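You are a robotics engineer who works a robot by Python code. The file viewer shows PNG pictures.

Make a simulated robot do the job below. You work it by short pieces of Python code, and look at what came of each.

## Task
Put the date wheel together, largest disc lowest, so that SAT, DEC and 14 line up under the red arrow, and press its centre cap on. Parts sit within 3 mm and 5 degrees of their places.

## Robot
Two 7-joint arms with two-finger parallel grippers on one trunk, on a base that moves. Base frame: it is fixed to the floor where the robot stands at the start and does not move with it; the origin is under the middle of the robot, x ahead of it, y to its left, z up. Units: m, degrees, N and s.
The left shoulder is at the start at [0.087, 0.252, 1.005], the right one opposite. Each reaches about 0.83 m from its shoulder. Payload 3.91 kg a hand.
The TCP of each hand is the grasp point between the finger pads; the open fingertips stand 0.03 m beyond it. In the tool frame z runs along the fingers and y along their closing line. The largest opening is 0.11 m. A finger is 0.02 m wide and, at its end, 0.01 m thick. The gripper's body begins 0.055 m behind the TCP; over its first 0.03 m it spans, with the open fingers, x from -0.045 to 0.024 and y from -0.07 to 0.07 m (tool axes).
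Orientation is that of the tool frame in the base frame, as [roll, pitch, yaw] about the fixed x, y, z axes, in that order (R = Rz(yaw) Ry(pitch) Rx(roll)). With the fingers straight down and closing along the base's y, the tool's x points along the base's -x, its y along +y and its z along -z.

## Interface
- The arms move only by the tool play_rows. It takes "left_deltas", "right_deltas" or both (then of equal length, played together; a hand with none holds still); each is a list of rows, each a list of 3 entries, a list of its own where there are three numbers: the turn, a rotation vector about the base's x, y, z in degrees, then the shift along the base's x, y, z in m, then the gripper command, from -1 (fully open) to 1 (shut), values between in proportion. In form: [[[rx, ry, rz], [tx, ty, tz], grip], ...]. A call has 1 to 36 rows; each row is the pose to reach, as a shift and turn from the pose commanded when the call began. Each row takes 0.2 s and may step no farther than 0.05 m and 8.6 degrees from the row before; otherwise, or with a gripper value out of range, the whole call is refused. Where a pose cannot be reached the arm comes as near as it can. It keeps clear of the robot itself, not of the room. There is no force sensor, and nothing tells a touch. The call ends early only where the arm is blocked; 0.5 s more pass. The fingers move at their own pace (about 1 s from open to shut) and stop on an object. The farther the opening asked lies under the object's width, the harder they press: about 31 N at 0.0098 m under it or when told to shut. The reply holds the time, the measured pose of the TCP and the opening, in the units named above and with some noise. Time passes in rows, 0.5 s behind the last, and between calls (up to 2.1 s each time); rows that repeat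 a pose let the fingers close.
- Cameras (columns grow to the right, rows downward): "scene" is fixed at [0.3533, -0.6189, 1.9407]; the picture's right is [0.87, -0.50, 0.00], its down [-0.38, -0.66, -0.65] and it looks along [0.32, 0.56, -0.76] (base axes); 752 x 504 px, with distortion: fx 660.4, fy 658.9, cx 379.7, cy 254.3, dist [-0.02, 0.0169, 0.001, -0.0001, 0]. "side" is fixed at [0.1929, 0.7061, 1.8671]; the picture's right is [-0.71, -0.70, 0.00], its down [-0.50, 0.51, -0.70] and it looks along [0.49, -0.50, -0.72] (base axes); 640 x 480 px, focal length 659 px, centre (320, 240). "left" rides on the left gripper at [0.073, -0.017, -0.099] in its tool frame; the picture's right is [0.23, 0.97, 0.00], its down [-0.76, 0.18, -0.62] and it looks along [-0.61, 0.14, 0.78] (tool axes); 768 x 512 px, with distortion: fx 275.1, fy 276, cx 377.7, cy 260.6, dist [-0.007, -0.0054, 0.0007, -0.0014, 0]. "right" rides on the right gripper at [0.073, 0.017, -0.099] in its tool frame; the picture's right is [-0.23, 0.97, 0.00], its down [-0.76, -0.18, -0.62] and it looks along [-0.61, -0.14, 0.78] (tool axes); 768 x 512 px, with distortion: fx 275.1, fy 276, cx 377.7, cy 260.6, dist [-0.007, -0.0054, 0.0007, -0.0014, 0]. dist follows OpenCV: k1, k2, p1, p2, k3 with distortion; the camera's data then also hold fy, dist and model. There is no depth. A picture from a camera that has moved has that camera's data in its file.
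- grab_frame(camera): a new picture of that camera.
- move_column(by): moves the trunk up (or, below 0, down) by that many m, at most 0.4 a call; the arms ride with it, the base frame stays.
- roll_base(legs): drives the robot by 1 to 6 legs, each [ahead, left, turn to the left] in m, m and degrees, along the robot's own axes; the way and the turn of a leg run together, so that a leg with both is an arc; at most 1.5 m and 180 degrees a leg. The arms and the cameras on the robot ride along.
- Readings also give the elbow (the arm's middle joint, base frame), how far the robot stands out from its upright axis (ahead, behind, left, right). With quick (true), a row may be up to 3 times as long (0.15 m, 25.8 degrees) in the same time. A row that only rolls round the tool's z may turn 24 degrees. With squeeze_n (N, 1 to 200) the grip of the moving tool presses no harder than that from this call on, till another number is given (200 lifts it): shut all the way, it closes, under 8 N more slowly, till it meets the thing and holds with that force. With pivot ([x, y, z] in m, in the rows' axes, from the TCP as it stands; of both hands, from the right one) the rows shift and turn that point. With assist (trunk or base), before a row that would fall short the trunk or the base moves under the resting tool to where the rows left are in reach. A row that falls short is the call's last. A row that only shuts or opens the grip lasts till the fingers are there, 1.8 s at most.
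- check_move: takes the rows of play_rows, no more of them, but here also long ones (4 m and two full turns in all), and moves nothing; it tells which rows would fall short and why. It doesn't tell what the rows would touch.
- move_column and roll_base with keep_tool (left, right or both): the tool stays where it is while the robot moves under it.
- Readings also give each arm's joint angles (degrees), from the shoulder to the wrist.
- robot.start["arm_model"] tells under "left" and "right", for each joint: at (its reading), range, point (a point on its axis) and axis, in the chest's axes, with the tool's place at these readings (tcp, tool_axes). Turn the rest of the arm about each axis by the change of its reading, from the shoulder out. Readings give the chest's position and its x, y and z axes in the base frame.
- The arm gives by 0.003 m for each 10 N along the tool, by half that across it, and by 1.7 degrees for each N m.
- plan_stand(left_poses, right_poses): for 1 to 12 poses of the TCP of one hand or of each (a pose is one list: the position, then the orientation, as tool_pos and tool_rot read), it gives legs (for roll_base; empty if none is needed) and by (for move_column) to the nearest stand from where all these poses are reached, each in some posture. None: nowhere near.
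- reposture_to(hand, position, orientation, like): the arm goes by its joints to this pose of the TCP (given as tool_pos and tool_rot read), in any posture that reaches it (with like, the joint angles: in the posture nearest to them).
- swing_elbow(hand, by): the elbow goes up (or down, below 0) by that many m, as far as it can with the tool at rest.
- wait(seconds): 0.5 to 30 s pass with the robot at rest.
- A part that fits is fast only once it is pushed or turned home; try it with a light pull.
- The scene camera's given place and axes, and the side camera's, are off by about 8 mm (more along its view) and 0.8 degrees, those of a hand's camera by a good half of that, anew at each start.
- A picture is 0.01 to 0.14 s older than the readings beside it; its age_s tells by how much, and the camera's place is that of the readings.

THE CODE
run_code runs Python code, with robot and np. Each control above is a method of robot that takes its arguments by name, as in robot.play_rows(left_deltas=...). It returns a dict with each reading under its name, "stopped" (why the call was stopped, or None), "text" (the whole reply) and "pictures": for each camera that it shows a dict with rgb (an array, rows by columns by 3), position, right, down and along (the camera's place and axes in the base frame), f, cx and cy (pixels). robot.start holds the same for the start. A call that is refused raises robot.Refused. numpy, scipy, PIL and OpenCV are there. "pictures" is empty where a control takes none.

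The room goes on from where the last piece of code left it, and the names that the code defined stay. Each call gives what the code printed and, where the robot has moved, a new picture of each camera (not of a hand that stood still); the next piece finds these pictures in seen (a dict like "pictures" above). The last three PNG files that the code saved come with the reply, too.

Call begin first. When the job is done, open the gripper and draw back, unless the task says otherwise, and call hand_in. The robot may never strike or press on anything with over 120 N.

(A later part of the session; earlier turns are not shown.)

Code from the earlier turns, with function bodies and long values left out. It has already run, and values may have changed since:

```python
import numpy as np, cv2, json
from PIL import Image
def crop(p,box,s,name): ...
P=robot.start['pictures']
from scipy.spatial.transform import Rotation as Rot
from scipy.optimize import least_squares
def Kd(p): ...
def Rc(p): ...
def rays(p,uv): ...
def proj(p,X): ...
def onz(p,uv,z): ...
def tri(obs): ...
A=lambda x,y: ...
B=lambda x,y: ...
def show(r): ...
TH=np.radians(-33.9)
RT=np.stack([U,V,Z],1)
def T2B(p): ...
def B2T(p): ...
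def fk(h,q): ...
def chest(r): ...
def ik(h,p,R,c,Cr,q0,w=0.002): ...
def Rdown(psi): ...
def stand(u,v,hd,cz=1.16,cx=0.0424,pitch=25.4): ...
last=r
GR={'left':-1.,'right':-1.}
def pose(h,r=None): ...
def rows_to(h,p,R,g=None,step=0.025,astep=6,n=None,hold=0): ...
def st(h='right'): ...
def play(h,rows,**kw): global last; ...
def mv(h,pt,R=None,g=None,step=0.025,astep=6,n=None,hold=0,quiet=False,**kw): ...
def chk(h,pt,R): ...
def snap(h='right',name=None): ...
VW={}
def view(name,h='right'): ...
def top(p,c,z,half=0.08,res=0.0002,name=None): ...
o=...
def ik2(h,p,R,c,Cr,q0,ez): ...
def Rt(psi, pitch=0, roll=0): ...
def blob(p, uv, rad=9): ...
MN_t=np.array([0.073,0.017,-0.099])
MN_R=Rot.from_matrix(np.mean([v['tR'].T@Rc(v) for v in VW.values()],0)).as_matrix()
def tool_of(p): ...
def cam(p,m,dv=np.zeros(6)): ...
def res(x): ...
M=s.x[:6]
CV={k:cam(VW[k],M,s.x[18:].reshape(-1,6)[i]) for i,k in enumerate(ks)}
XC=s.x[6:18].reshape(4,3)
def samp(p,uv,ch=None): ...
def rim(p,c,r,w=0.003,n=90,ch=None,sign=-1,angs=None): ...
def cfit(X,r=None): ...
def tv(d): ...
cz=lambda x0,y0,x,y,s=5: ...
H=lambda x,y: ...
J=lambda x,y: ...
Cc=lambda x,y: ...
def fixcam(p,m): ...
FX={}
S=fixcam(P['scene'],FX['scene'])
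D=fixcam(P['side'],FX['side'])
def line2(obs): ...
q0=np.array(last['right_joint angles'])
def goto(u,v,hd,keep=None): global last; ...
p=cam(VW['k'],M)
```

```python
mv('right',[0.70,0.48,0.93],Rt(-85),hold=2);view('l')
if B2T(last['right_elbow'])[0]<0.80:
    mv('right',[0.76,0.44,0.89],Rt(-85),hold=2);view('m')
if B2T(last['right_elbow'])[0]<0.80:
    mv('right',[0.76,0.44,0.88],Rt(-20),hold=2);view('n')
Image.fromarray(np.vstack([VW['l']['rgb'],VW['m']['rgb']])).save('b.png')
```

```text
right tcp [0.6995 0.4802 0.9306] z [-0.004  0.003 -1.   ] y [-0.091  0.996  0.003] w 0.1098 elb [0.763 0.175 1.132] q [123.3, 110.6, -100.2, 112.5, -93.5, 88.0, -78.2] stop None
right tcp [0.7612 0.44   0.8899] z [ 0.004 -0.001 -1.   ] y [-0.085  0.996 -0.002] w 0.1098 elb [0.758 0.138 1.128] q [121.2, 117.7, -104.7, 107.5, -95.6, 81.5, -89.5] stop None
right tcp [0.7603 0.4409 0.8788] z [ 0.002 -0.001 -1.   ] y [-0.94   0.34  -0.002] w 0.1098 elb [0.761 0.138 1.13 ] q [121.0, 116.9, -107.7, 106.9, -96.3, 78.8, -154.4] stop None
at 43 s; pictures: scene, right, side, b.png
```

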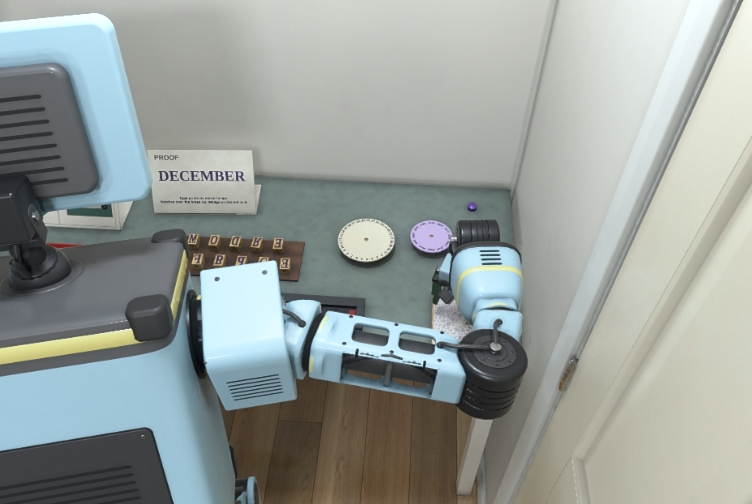

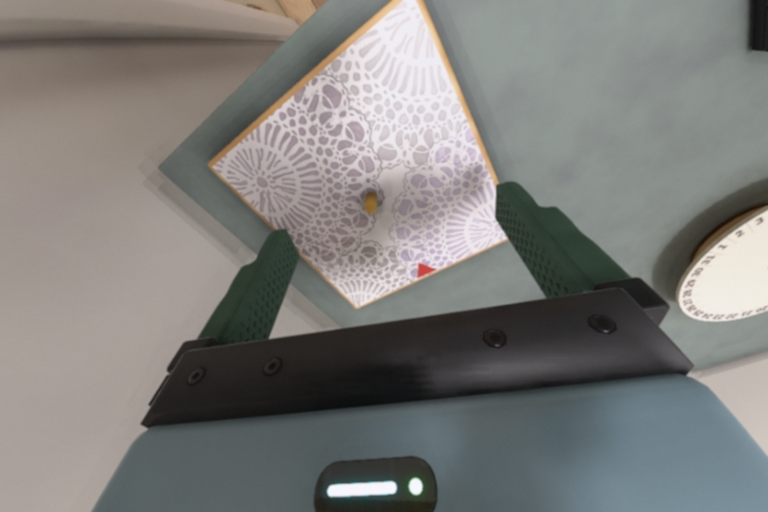

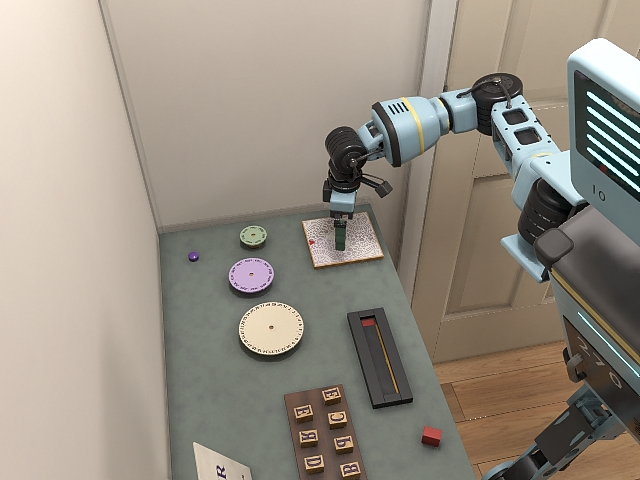

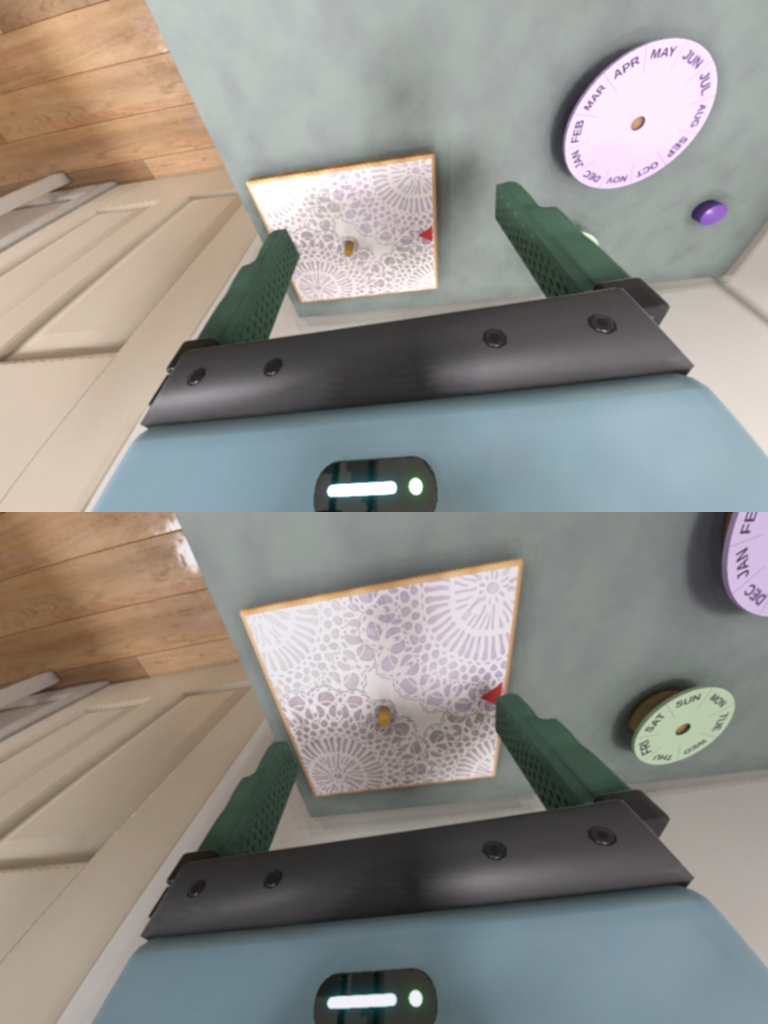

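```python
mv('right',[0.772,0.495,0.872],Rt(-12),hold=2);view('o')
mv('right',[0.77,0.45,0.875],Rt(-88),hold=0)
mv('right',[0.805,0.44,0.865],Rt(-88),hold=2);view('p')
s1=robot.grab_frame(camera='side')['pictures']['side'];s2=robot.grab_frame(camera='scene')['pictures']['scene']
mv('right',[0.765,0.43,0.875],Rt(-88),hold=0)
mv('right',[0.765,0.39,0.87],Rt(-178),hold=2);view('q')
Image.fromarray(np.vstack([VW['o']['rgb'],VW['p']['rgb']])).save('b.png')
Image.fromarray(np.hstack([s1['rgb'][:400,200:560],s2['rgb'][100:500,340:700]])).resize((1440,800)).save('c.png')
```

```text
right tcp [0.7718 0.4955 0.8709] z [-0.001 -0.005 -1.   ] y [-0.977  0.211  0.   ] w 0.1098 elb [0.763 0.196 1.134] q [121.7, 107.2, -109.5, 95.7, -93.2, 77.0, -163.9] stop None
right tcp [0.7692 0.4493 0.8767] z [ 0.003  0.002 -1.   ] y [-0.033  0.999  0.002] w 0.1098 elb [0.762 0.151 1.131] q [119.2, 115.7, -105.3, 104.3, -94.7, 78.3, -87.9] stop None
right tcp [0.8065 0.4388 0.8652] z [ 0.002  0.    -1.   ] y [-0.038  0.999 -0.   ] w 0.1098 elb [0.755 0.142 1.128] q [121.7, 116.3, -109.4, 97.4, -94.8, 76.8, -95.3] stop None
right tcp [0.766  0.431  0.8739] z [-0.002 -0.002 -1.   ] y [-0.03   1.    -0.002] w 0.1098 elb [0.757 0.13  1.129] q [122.2, 118.6, -108.9, 106.7, -96.9, 78.9, -87.6] stop None
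right tcp [0.7646 0.3898 0.8707] z [-0.002 -0.    -1.   ] y [ 0.999  0.037 -0.002] w 0.1098 elb [0.746 0.085 1.113] q [123.9, 126.8, -108.2, 113.0, -99.1, 81.2, 0.2] stop None
at 53 s; pictures: scene, right, side, b.png, c.png
```

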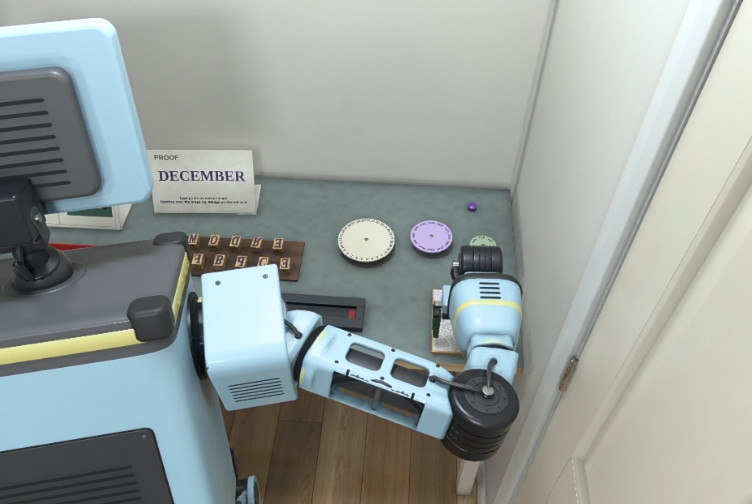

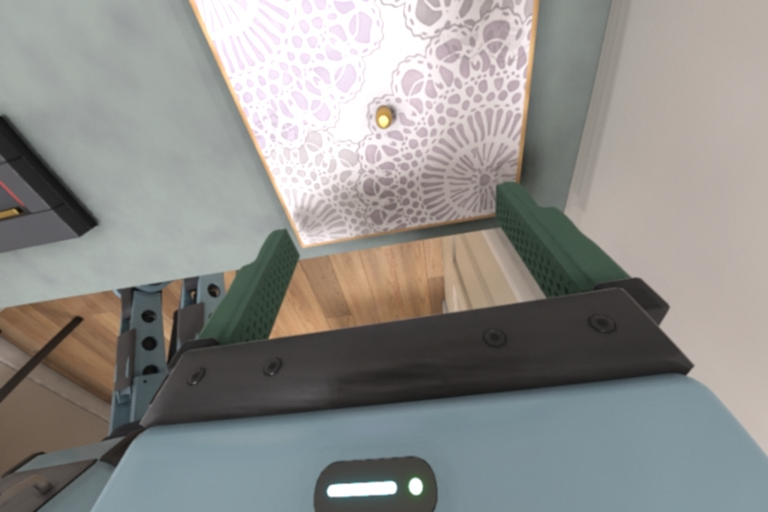

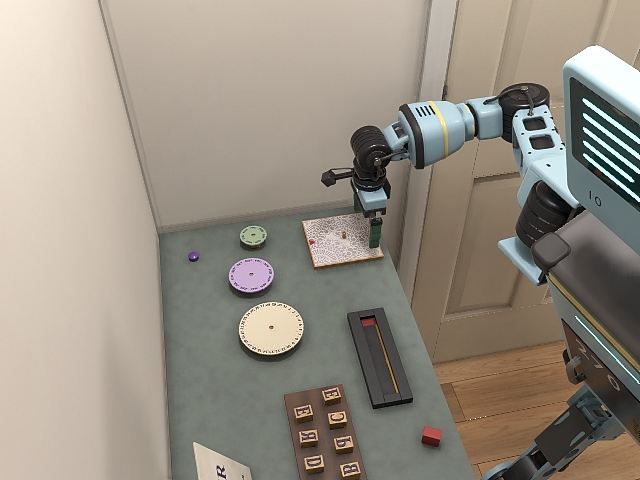

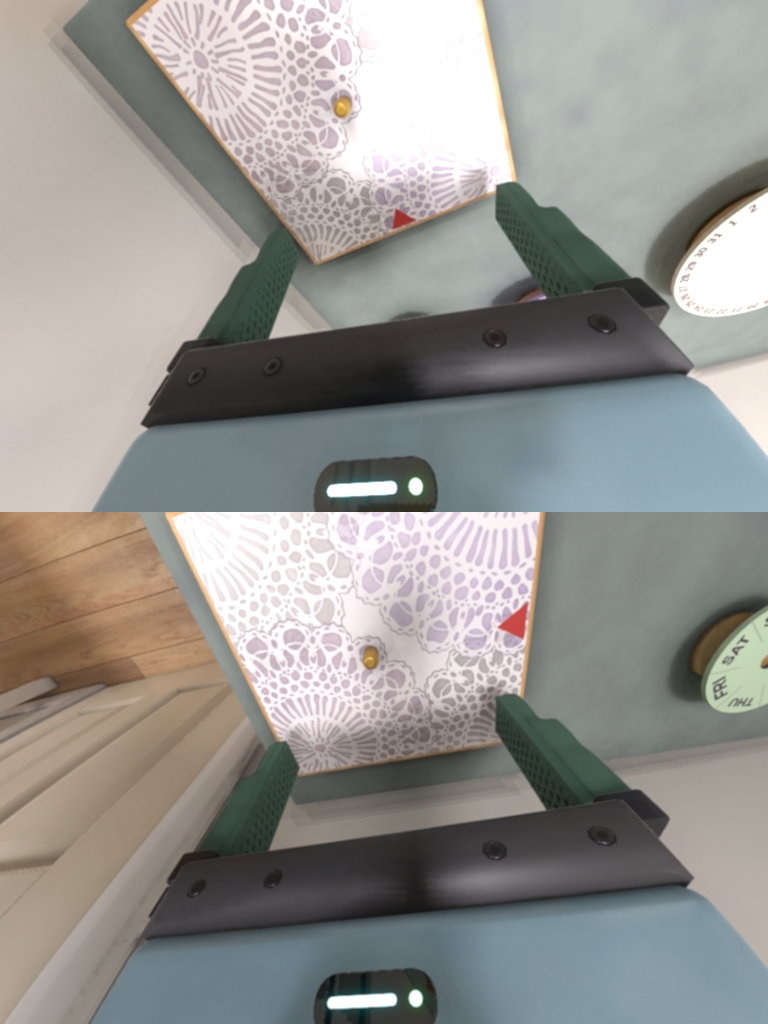

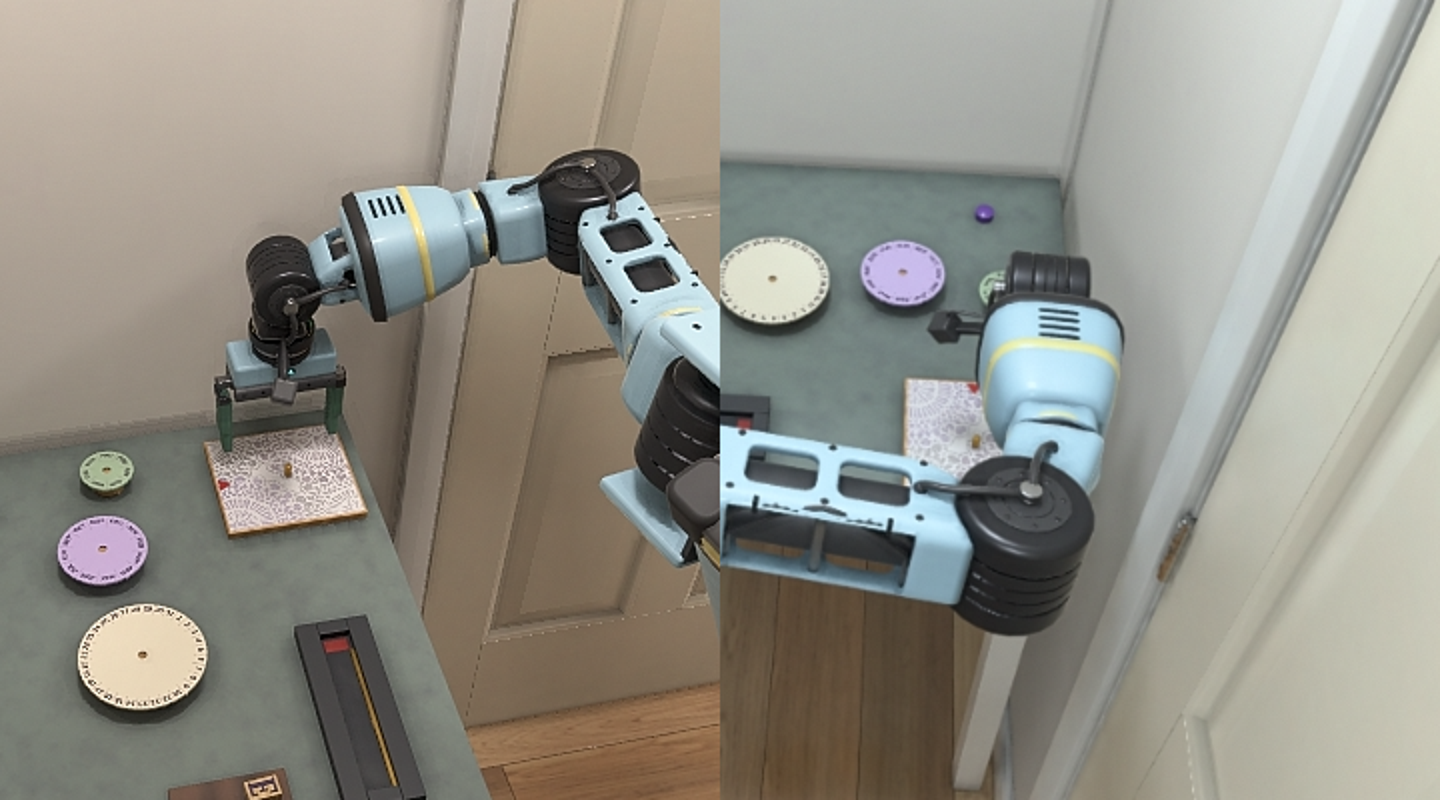

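```python
for k in 'klmnopq': CV[k]=cam(VW[k],M)
PC=(0.768,0.442);HALF=0.085;RES=0.00025;NP_=int(round(2*HALF/RES))
def px2t(xy,c=PC,half=HALF,res=RES):
    xy=np.array(xy,float).reshape(-1,2);n=int(round(2*half/res));return np.c_[c[0]+(xy[:,0]-n/2+.5)*res,c[1]-(xy[:,1]-n/2+.5)*res]
def norm(im):
    g=im.astype('f4').mean(2);return (cv2.GaussianBlur(g,(0,0),1.5)-cv2.GaussianBlur(g,(0,0),10))
def match(ref,im,pts,w=24,sr=20,th=0.75):
    out={}
    for i,(x,y) in enumerate(pts):
        t=ref[y-w:y+w+1,x-w:x+w+1];a=im[y-w-sr:y+w+sr+1,x-w-sr:x+w+sr+1]
        if t.std()<1.0 or a.shape!=(2*(w+sr)+1,)*2: continue
        c=cv2.matchTemplate(a,t,cv2.TM_CCOEFF_NORMED);j,k=np.unravel_index(c.argmax(),c.shape)
        if c[j,k]<th or min(j,k)==0 or max(j,k)==2*sr: continue
        dx=(c[j,k-1]-c[j,k+1])/(2*(c[j,k-1]-2*c[j,k]+c[j,k+1]));dy=(c[j-1,k]-c[j+1,k])/(2*(c[j-1,k]-2*c[j,k]+c[j+1,k]))
        out[i]=(x+k-sr+dx,y+j-sr+dy)
    return out
ZP=0.810
REF=norm(top(CV['m'],PC,ZP,HALF,RES,'a.png'))
pts=[(x,y) for x in range(100,600,80) for y in range(80,620,85) if np.hypot(x-345,y-355)>70]
OB={}
for k in 'mlnopqhjca':
    mt=match(REF,norm(top(CV[k],PC,ZP,HALF,RES)),pts)
    d=np.array([np.array(v)-pts[i] for i,v in mt.items()]);print(k,len(mt),np.median(d,0)*RES*1000 if len(d) else '',d.std(0)*RES*1000 if len(d) else '')
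    OB[k]={i:proj(CV[k],T2B([*px2t(v)[0],ZP]))[0] for i,v in mt.items()}
ims=[]
for k in 'mnopql':
    uv=proj(CV[k],T2B([0.768,0.438,0.818]))[0].round().astype(int);print(k,uv-20)
    ims.append(cv2.resize(VW[k]['rgb'][uv[1]-20:uv[1]+20,uv[0]-20:uv[0]+20],None,fx=10,fy=10,interpolation=cv2.INTER_CUBIC))
Image.fromarray(np.vstack([np.hstack(ims[:3]),np.hstack(ims[3:])])).save('b.png')
```

```text
m 47 [ 0.0001 -0.0002] [0.002  0.0014]
l 41 [-0.3072 -0.0771] [0.1633 0.0917]
n 44 [ 0.7047 -0.3993] [0.2248 0.299 ]
o 24 [ 0.0273 -1.2562] [0.1396 0.1937]
p 36 [-0.8184 -0.3814] [0.2677 0.3154]
q 31 [ 0.003  -0.0223] [0.3495 0.2336]
h 32 [-0.4221 -1.2534] [0.2467 0.264 ]
j 44 [-0.404  -0.8774] [0.1639 0.238 ]
c 30 [-0.5106 -0.5458] [0.2329 0.2627]
a 15 [-1.1633 -0.8759] [0.1865 0.1419]
m [365 181]
n [354 181]
o [326  84]
p [351 123]
q [359  95]
l [329 227]
at 53 s; pictures: a.png, b.png
```

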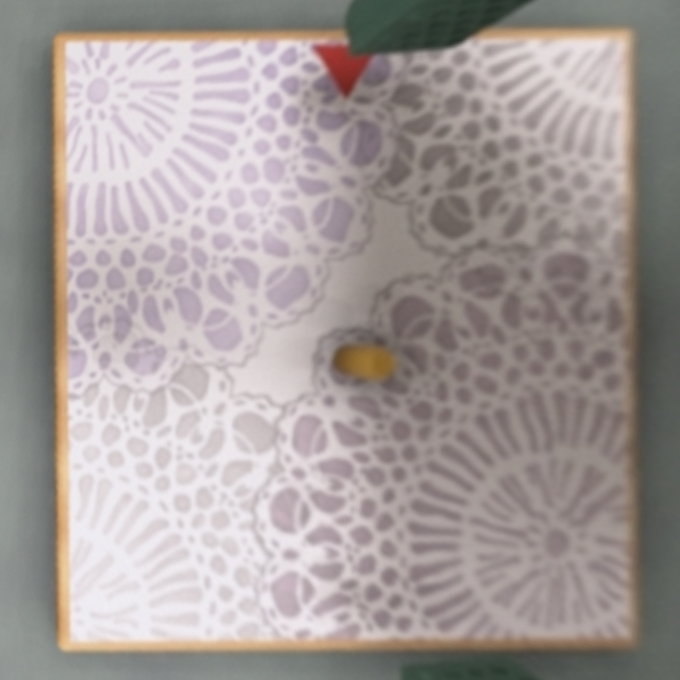

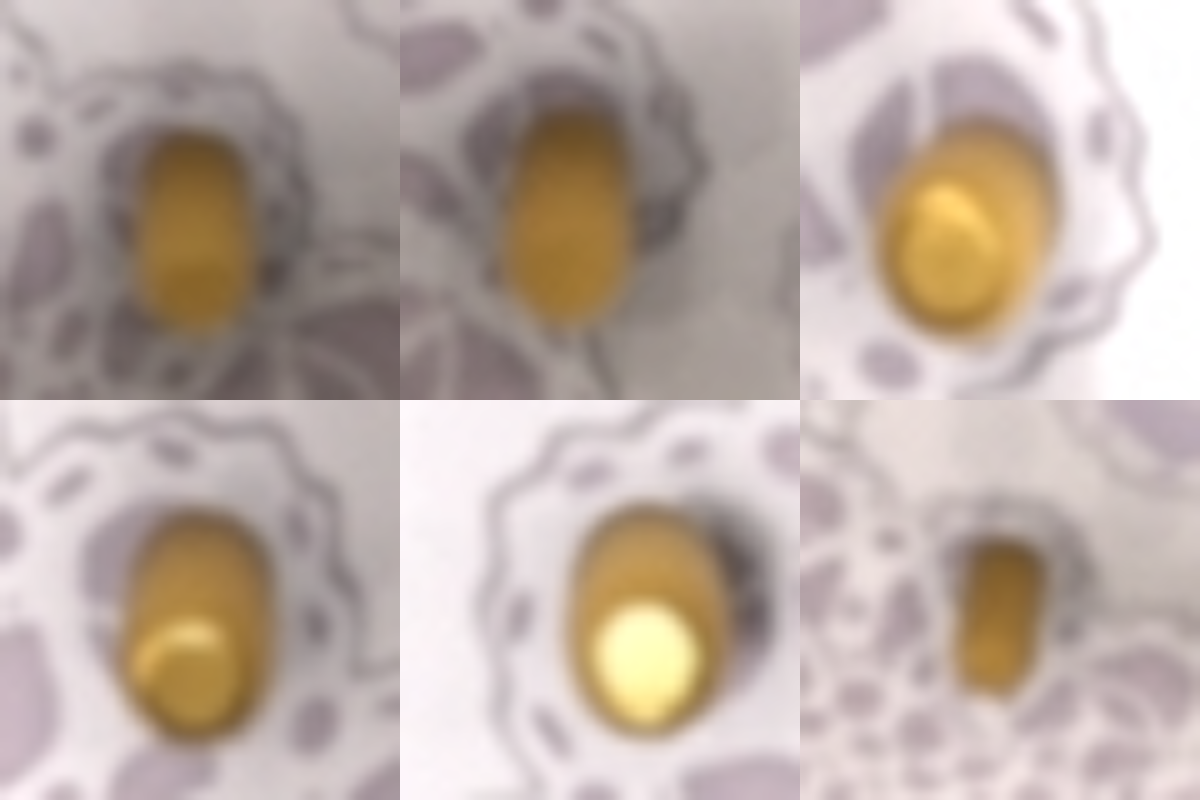

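```python
o['pin']={k:cz(x0,y0,x,y,10) for k,(x0,y0,x,y) in dict(m=(365,181,195,288),n=(354,181,167,282),o=(326,84,148,257),p=(351,123,193,277),q=(359,95,246,262),l=(329,227,193,272)).items()}
o['mid']['l']=blob(VW['l'],(638,123),12);o['small']['m']=blob(VW['m'],(683,217),12);o['cap']['l']=(709,212)
o['big']['j']=blob(VW['j'],(400,145),12);o['mid']['j']=blob(VW['j'],(341,270),9)
names=['big','mid','small','cap','pin'];ks=list('abcdefghijlmnopq')
TO={k:tool_of(VW[k]) for k in ks}
rimobs={k:rim(CV[k],XC[0],0.0625,n=24)[1] for k in 'bcgj'}
def res(x):
    m=x[:6];X=x[6:21].reshape(5,3);zp=x[21];rb=x[22];dv=x[23:23+6*len(ks)].reshape(-1,6);F=x[23+6*len(ks):].reshape(-1,2)
    out=[m[:3]/0.005,m[3:]/0.01,(dv[:,:3]/0.0005).ravel(),(dv[:,3:]/0.0012).ravel()]
    C={k:cam(VW[k],m,dv[i]) for i,k in enumerate(ks)}
    for i,n in enumerate(names):
        for k,uv in o[n].items(): out.append((proj(C[k],T2B(X[i]))[0]-uv)/(0.4 if n!='cap' else 1))
    for k,d in OB.items():
        ii=list(d);out.append(((proj(C[k],T2B(np.c_[F[ii],np.full(len(ii),zp)]))-np.array([d[i] for i in ii]))/0.3).ravel())
    for k,uv in rimobs.items():
        Y=B2T(onz(C[k],uv,X[0,2]));out.append((np.hypot(*(Y[:,:2]-X[0,:2]).T)-rb)/0.0003)
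    out.append((F-px2t(pts)).ravel()/0.05)
    return np.concatenate(out)
x0=np.r_[M,XC.ravel(),0.768,0.438,0.826,0.81,0.0625,np.zeros(6*len(ks)),px2t(pts).ravel()]
s=least_squares(res,x0,x_scale=0.001,loss='soft_l1',max_nfev=12);M=s.x[:6];print(M[:3],np.degrees(M[3:]));XC=s.x[6:21].reshape(5,3);print(XC,s.x[21:23],s.cost,len(s.fun))
print(np.sqrt(np.diag(np.linalg.inv(s.jac.T@s.jac)))[:23])
DV=s.x[23:23+6*len(ks)].reshape(-1,6);print((DV*1000).round(1));ZP=s.x[21]
CV={k:cam(VW[k],M,DV[i]) for i,k in enumerate(ks)}
top(CV['p'],PC,ZP,HALF,RES,'a.png');top(CV['n'],PC,ZP,HALF,RES,'b.png')
crop(VW['j'],(200,160,600,320),3,'c.png')
```

```text
[ 0.0024 -0.0044  0.0004] [ 0.1778 -0.4765 -0.1157]
[[0.5446 0.6347 0.8254]
 [0.6888 0.6551 0.8256]
 [0.8031 0.6355 0.8258]
 [0.7832 0.7725 0.8055]
 [0.7693 0.4372 0.8263]] [0.8103 0.0628] 66.14908717392424 1046
[0.0003 0.0003 0.0008 0.0008 0.0011 0.0013 0.0003 0.0003 0.0008 0.0004 0.0004 0.0009 0.0009 0.0006 0.001  0.0012 0.0011 0.0015 0.0005 0.0004 0.0012
 0.0009 0.0002]
[[ 0.  -0.3  0.4 -0.4 -0.   0.2]
 [-0.3  0.3 -0.3  0.1  0.1 -0.2]
 [ 0.4 -0.1  0.2 -0.1 -0.1  0.8]
 [ 0.  -0.9 -0.  -0.1  0.1 -0. ]
 [ 0.2 -0.3 -0.1 -0.1 -0.  -0. ]
 [-0.2  0.5  0.   0.1  0.1 -0.1]
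 [-0.   0.4  0.5  0.1  0.1 -0.1]
 [-1.  -0.3  0.  -0.1  0.3 -0.4]
 [-0.1 -0.2  0.1 -0.1 -0.1 -0.1]
 [-0.   0.  -0.  -0.2  0.1 -1. ]
 [ 0.3 -0.1 -0.1  0.  -0.1  0.3]
 [ 0.2 -0.1 -0.4  0.2 -0.3 -0.7]
 [-0.9  0.2  0.3 -0.  -0.   0.6]
 [-0.7 -0.8  0.1 -0.1  0.1 -0.2]
 [ 0.5 -0.6  0.6 -0.2 -0.   0.3]
 [-0.5 -0.3 -1.6 -0.   0.1  0.5]]
at 53 s; pictures: a.png, b.png, c.png
```

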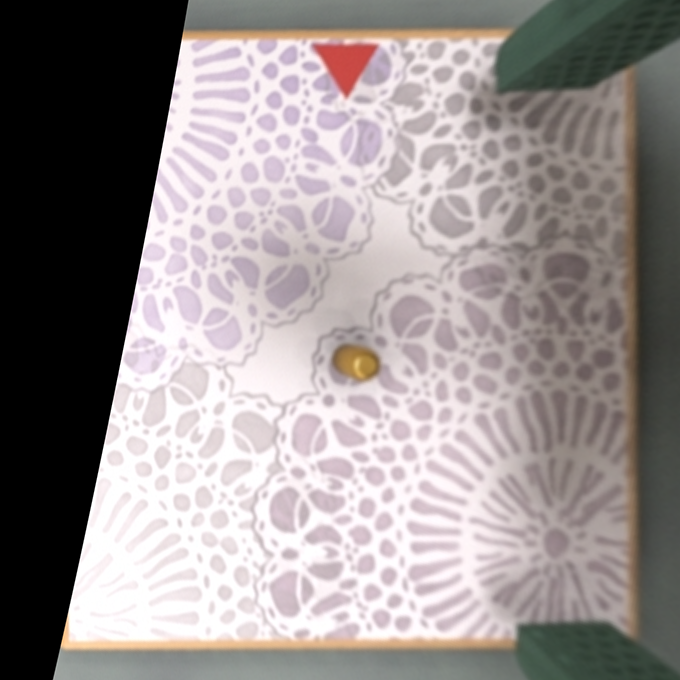

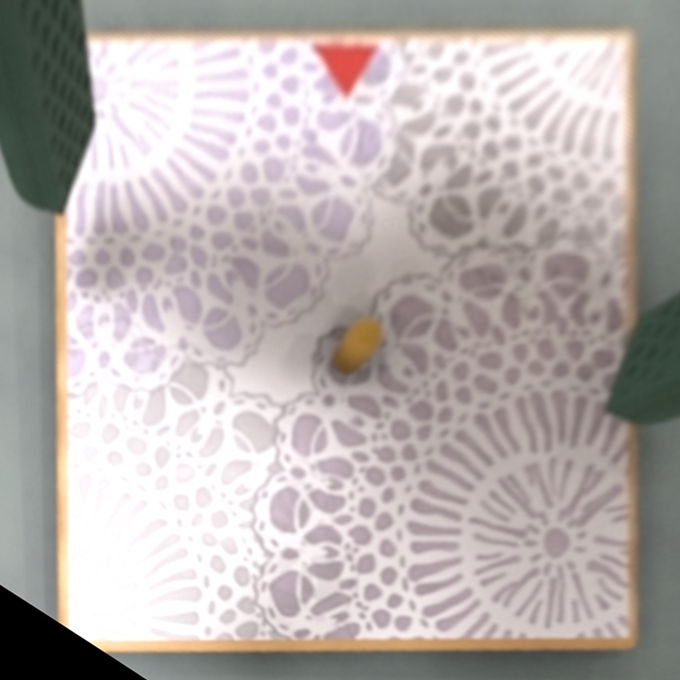

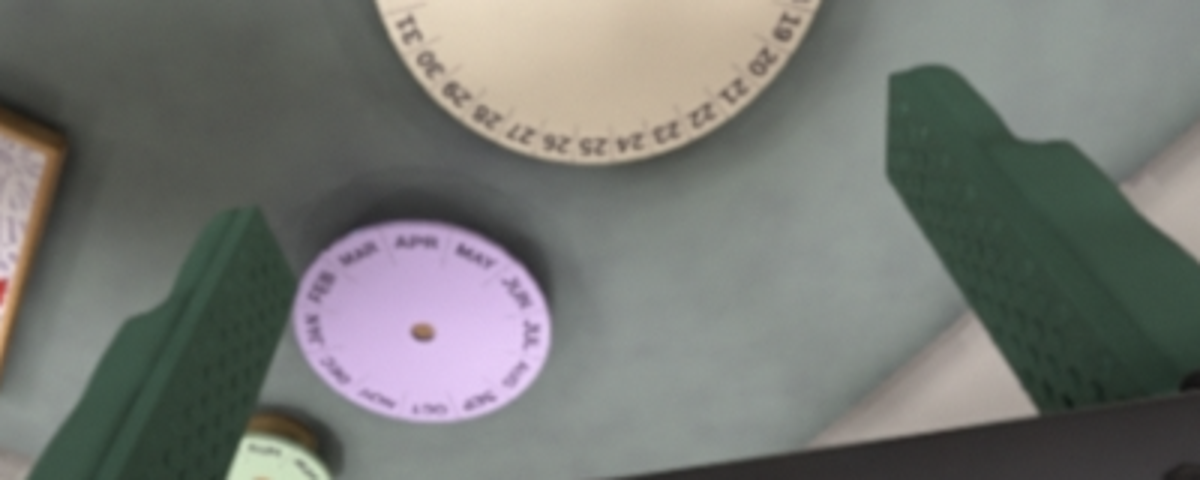

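```python
def toolcam(rgb=None):
    R=MN_R@Rot.from_rotvec(M[3:]).as_matrix();q=dict(VW['a']);q.update(position=MN_t+M[:3],right=R[:,0],down=R[:,1],along=R[:,2])
    if rgb is not None:q['rgb']=rgb
    return q
TC=toolcam()
for uv,y in [((888,75),0.055),((886,172),0.055),((1040,412),0.055),((258,207),-0.055),((296,278),-0.055),((240,430),-0.055)]:
    r_=rays(TC,cz(200,160,*uv,3))[0];print(TC['position']+r_*(y-TC['position'][1])/r_[1])
def polar(p,c,r0,r1,name=None,a0=0,a1=360,ppd=4,res=0.0002,marks=()):
    a=np.radians(np.arange(a1*ppd,a0*ppd,-1)/ppd);rr=np.arange(r1,r0,-res)
    X=np.stack([c[0]+np.outer(rr,np.cos(a)),c[1]+np.outer(rr,np.sin(a)),np.full((len(rr),len(a)),c[2])],-1)
    uv=proj(p,T2B(X.reshape(-1,3))).reshape(len(rr),len(a),2).astype('f4');im=cv2.remap(p['rgb'],uv[...,0],uv[...,1],cv2.INTER_CUBIC)
    im=np.vstack([np.full((22,im.shape[1],3),255,'u1'),im]).copy()
    for t in range(int(np.ceil(a0/10))*10,int(a1)+1,10):
        x=int((a1-t)*ppd);cv2.line(im,(x,14),(x,22),(0,0,0),1);cv2.putText(im,str(t),(x-12,11),0,0.38,(0,0,0),1)
    for t in marks: x=int(round((a1-t)*ppd));cv2.line(im,(x,14),(x,im.shape[0]),(255,0,0),1)
    if name:Image.fromarray(im).save(name)
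    return im
Image.fromarray(np.vstack([polar(CV['b'],XC[0],0.045,0.065),polar(CV['l'],XC[1],0.030,0.05),polar(CV['m'],XC[2],0.012,0.032)])).save('a.png')
mv('right',[0.72,0.45,0.92],Rt(-100))
mv('right',[0.555,0.673,0.90],Rt(-15),hold=2);view('r')
```

```text
[0.0102 0.055  0.0289]
[-0.0078  0.055   0.0286]
[-0.0084  0.055  -0.0285]
[ 0.0105 -0.055   0.0286]
[-0.0062 -0.055   0.029 ]
[-0.007  -0.055  -0.0098]
right tcp [0.7197 0.4505 0.9208] z [-0.001  0.005 -1.   ] y [0.174 0.985 0.005] w 0.1098 elb [0.761 0.148 1.13 ] q [122.5, 116.2, -101.2, 114.4, -94.9, 86.5, -66.7] stop None
right tcp [0.5547 0.6722 0.8979] z [ 0.002 -0.004 -1.   ] y [-0.966  0.257 -0.003] w 0.1098 elb [0.682 0.4   1.146] q [116.1, 68.9, -102.1, 84.9, -88.6, 79.0, -134.5] stop None
at 59 s; pictures: scene, right, side, a.png
```

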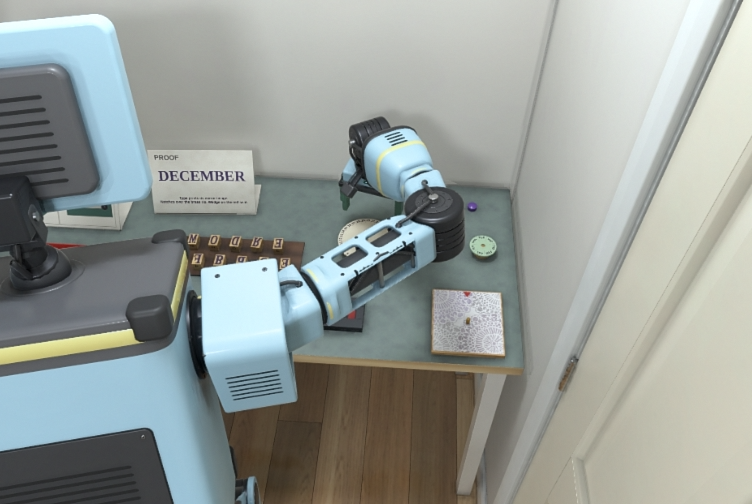

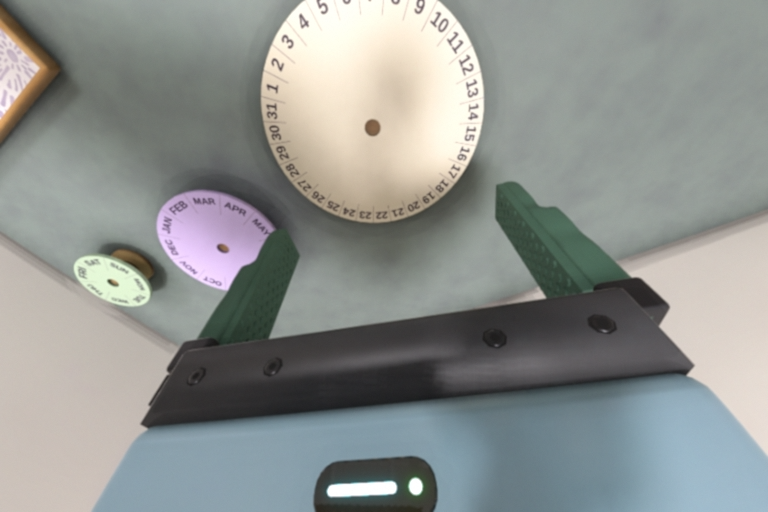

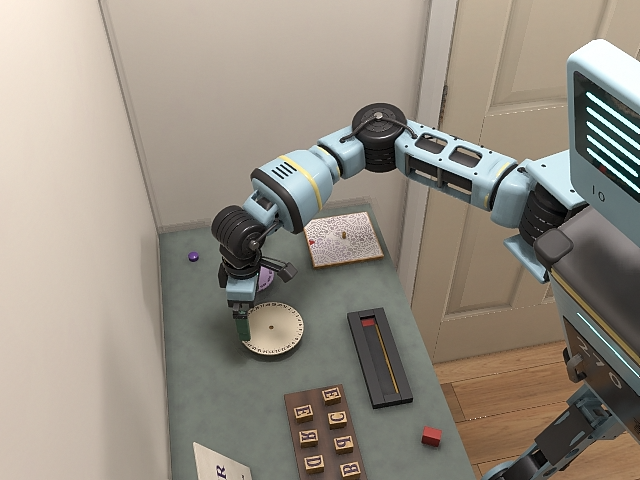

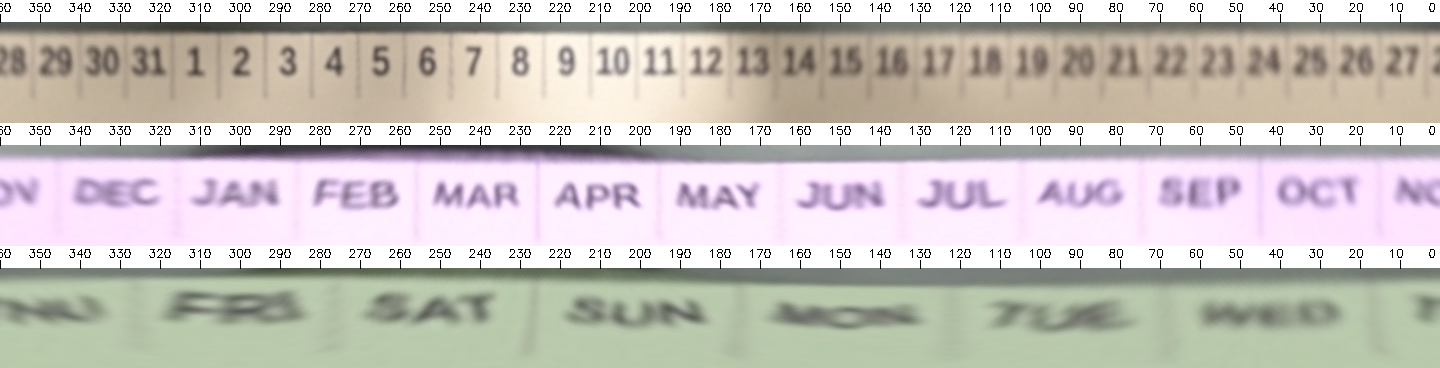

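```python
EST={}
def upd(h,p,R,k):
    p0,R0=EST[h];EST[h]=(p0+k*(p-p0),Rot.from_rotvec(k*Rot.from_matrix(R@R0.T).as_rotvec()).as_matrix()@R0)
def raw(h,r=None):
    r=r or last
    return np.array(r[h+'_tool_pos']),Rot.from_euler('xyz',r[h+'_tool_rot'],degrees=True).as_matrix()
EST['right']=tool_of(VW['r']);EST['left']=raw('left')
def pose(h,r=None): return EST[h]
def play(h,rows,**kw):
    global last
    last=robot.play_rows(**{h+'_deltas':rows},**kw);GR[h]=rows[-1][2]
    p,R=EST[h];EST[h]=(p+np.array(rows[-1][1]),Rot.from_rotvec(rows[-1][0],degrees=True).as_matrix()@R)
    if last['stopped']: EST[h]=raw(h)
    else: upd(h,*raw(h),0.5 if np.linalg.norm(rows[-1][1])>0.05 else 0.25)
    return last
def st(h='right'):
    p,R=pose(h);Rt_=RT.T@R
    print(h,'est',B2T(p),'raw',B2T(raw(h)[0]),'z',Rt_[:2,2].round(3),'psi',round(np.degrees(np.arctan2(-Rt_[1,0],-Rt_[0,0]))-90,1),'w',last[h+'_grip_width'],'elb',B2T(last[h+'_elbow']).round(3),'q67',last[h+'_joint angles'][5:],'stop',last['stopped'])
def view(name,h='right',n=2):
    for i in range(n):
        p=dict(robot.grab_frame(camera=h)['pictures'][h]);R2=Rc(p)@MN_R.T;upd(h,p['position']-R2@MN_t,R2,0.2)
        acc=p['rgb'].astype('f4') if i==0 else acc+p['rgb']
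    p['rgb']=(acc/n+.5).astype('u1');p['tp'],p['tR']=EST[h];VW[name]=p
    R=p['tR']@Rc(TC);q=dict(p);q.update(position=p['tp']+p['tR']@TC['position'],right=R[:,0],down=R[:,1],along=R[:,2]);CV[name]=q
    return q
def gw(w): return float(1-2*w/0.11)
def look(psi): return np.array([np.cos(np.radians(90+psi)),np.sin(np.radians(90+psi)),0])
def fitdisc(p,c,r,w=0.004,tilt=True,hole=True,angs=None,ch=None,sign=-1):
    # 3D circle of known radius from its rim (and hole); returns table-frame centre, slopes
    X,uv=rim(p,c,r,w=w,ch=ch,sign=sign,angs=angs);cc=cfit(X)[0];c=np.array([cc[0],cc[1],c[2]])
    X,uv=rim(p,c,cc[2],w=0.0015,ch=ch,sign=sign,angs=angs)
    hu=blob(p,proj(p,T2B(c))[0],18) if hole else None
    o_=B2T(p['position']);rr=B2T(rays(p,uv))
    def f(x):
        n=np.array([-x[3],-x[4],1.]);t=((x[:3]-o_)@n)/(rr@n);Y=o_+rr*t[:,None]
        out=[(np.linalg.norm(Y-x[:3],axis=1)-r)/0.0001,x[3:]/(0.3 if tilt else 1e-5)]
        if hole: out.append((proj(p,T2B(x[:3]))[0]-hu)/0.1)
        return np.concatenate(out)
    z=least_squares(f,[*c,0,0],x_scale=0.001,loss='soft_l1');return z.x,np.median(abs(z.fun)),len(uv)
def intool(p,X): return p['tR'].T@(T2B(X)-p['tp'])
RB=0.0628
PSI=-17
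mv('right',np.r_[XC[0][:2],0.868]+0.046*look(PSI),Rt(PSI),hold=2)
p=view('s');x=fitdisc(p,XC[0],RB);print(x,intool(p,x[0][:3]))
```

```text
right est [0.5579 0.6788 0.8682] raw [0.5574 0.6794 0.8689] z [0.    0.001] psi -17.0 w 0.1098 elb [0.676 0.406 1.144] q67 [73.8, -134.0] stop None
(array([0.5447, 0.6345, 0.8245, 0.001 , 0.0008]), np.float64(0.5000631081206186), 67) [ 0.0461 -0.0002  0.0434]
at 60 s; pictures: scene, right, side
```

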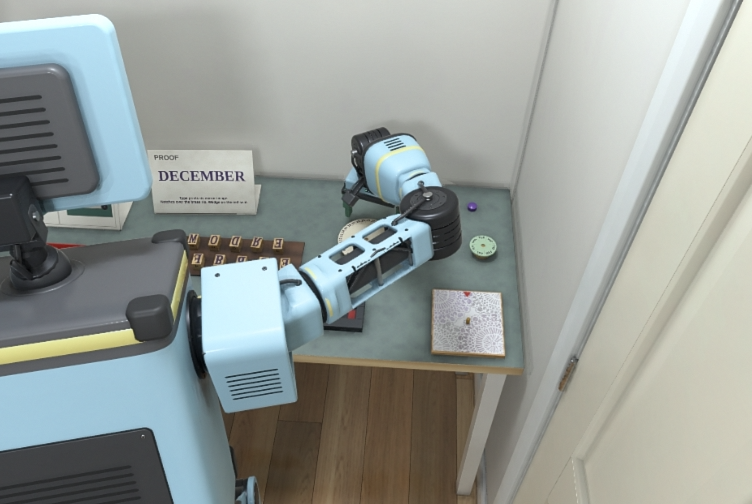

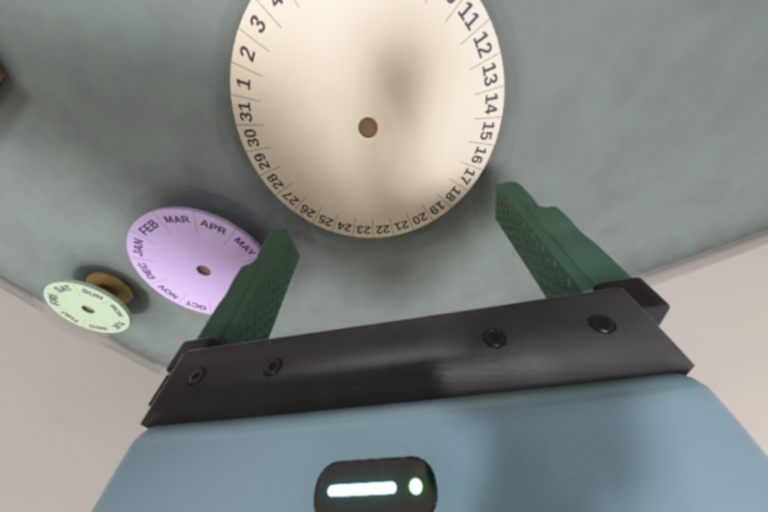

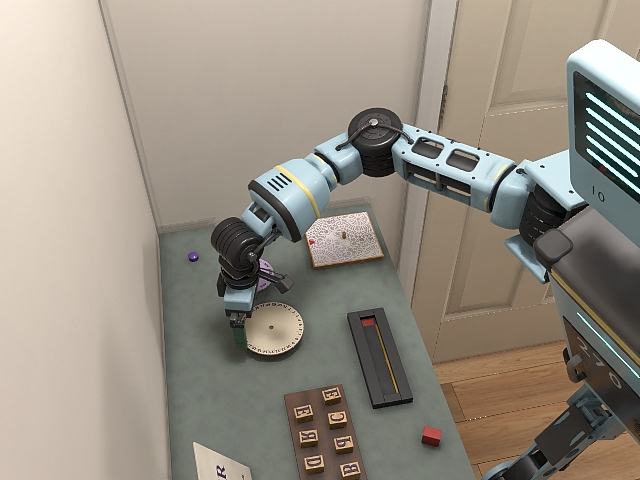

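```python
RB=0.0624
cB=np.array([0.5447,0.6345,0.8254])
mv('right',np.r_[cB[:2],0.848]+0.046*look(PSI),Rt(PSI),step=0.005,hold=1)
p=view('s');x=fitdisc(p,cB,RB);print(x,intool(p,x[0][:3]))
mv('right',np.r_[cB[:2],0.848]+0.0405*look(PSI),Rt(PSI),step=0.0015,hold=1)
p=view('s');x=fitdisc(p,cB,RB);print(x,intool(p,x[0][:3]))
crop(p,(180,100,600,320),3,'a.png')
```

```text
right est [0.5583 0.6786 0.8485] raw [0.5587 0.6789 0.8501] z [0. 0.] psi -17.1 w 0.1098 elb [0.672 0.406 1.134] q67 [71.3, -133.8] stop None
(array([0.5441, 0.6345, 0.8253, 0.0016, 0.0001]), np.float64(0.4450561683490978), 67) [0.0462 0.0005 0.0231]
right est [0.5567 0.6734 0.8481] raw [0.5572 0.674  0.8483] z [0.001 0.001] psi -17.0 w 0.1098 elb [0.676 0.405 1.134] q67 [71.2, -133.5] stop None
(array([ 0.5436,  0.6346,  0.8246,  0.0014, -0.0012]), np.float64(0.3800539428506361), 69) [0.0415 0.0011 0.0227]
at 63 s; pictures: scene, right, side, a.png
```

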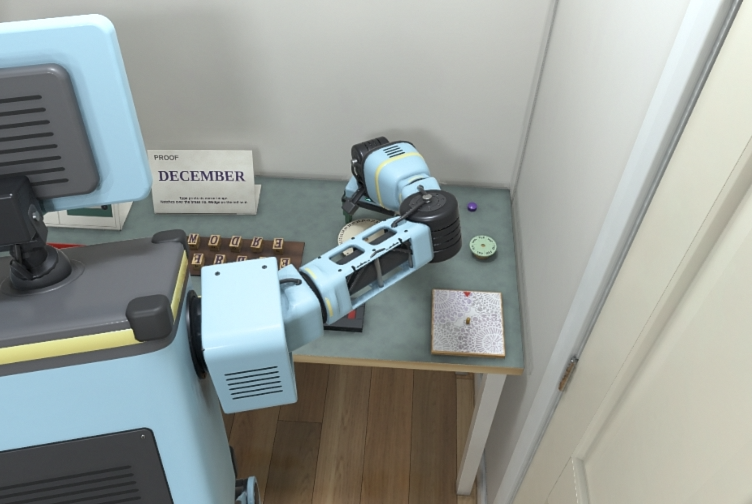

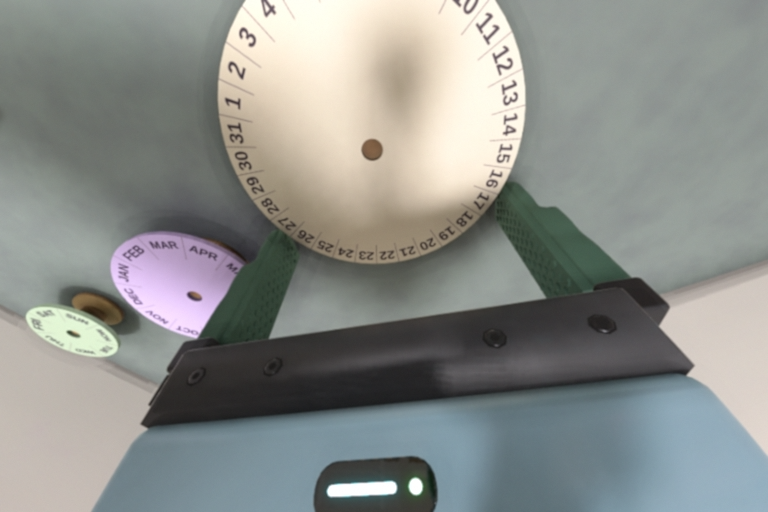

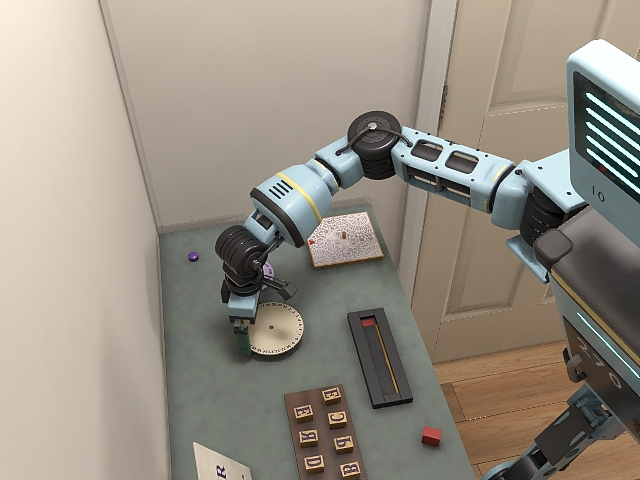

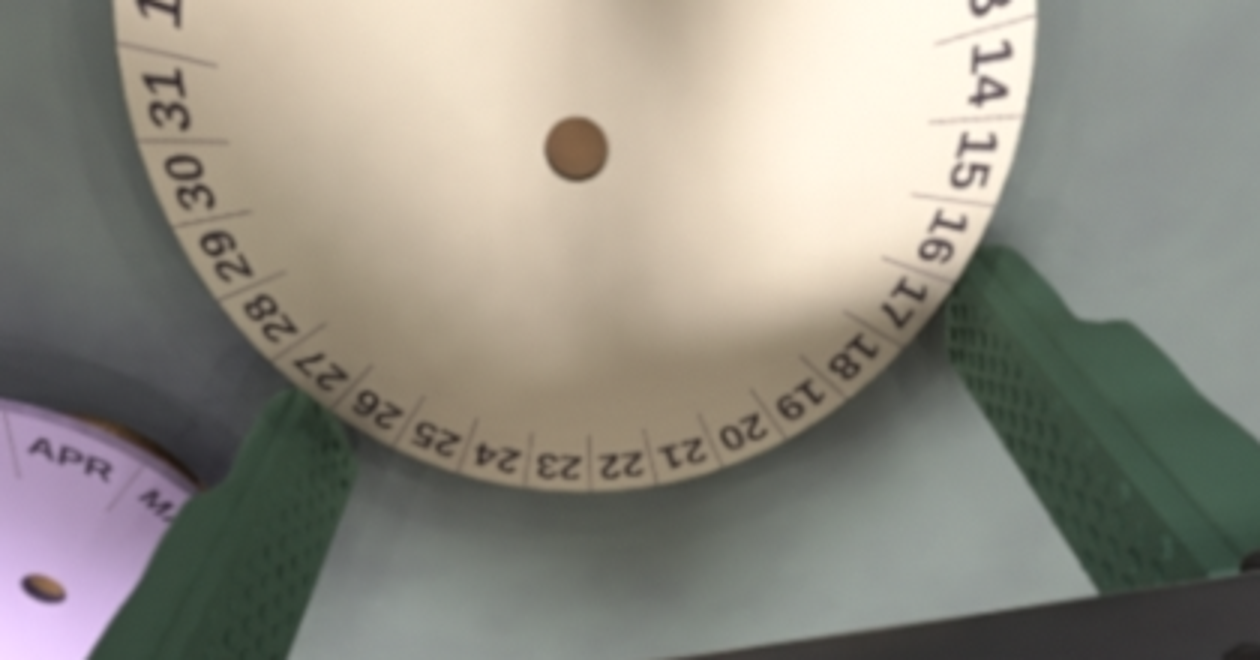

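```python
def dtool(d,h='right',**kw):
    p,R=pose(h);mv(h,B2T(p+R@np.array(d)),R,**kw)
def dmv(d,h='right',**kw):
    p,R=pose(h);mv(h,B2T(p)+np.array(d),R,**kw)
dtool([0.0017,0.0007,0],n=2,hold=1)
p=view('s');x=fitdisc(p,cB,RB);print(x,intool(p,x[0][:3]))
dtool([0,0,0],g=gw(0.103),n=1,hold=4)
p=view('s');x=fitdisc(p,cB,RB);print(x,intool(p,x[0][:3]))
crop(p,(180,100,600,320),3,'a.png')
```

```text
right est [0.5554 0.6726 0.8476] raw [0.5552 0.6729 0.8482] z [0.001 0.002] psi -16.9 w 0.1098 elb [0.677 0.405 1.133] q67 [71.2, -132.9] stop None
(array([0.5435, 0.6346, 0.8253, 0.0001, 0.0004]), np.float64(0.4167045110352319), 71) [0.0397 0.0003 0.0224]
right est [0.5552 0.6726 0.8479] raw [0.5552 0.6729 0.8482] z [0.002 0.003] psi -16.8 w 0.1029 elb [0.677 0.405 1.133] q67 [71.2, -132.9] stop None
(array([0.5427, 0.6301, 0.8253, 0.0016, 0.0014]), np.float64(0.45325832425495427), 68) [ 0.0441 -0.0004  0.0224]
at 65 s; pictures: scene, right, side, a.png
```

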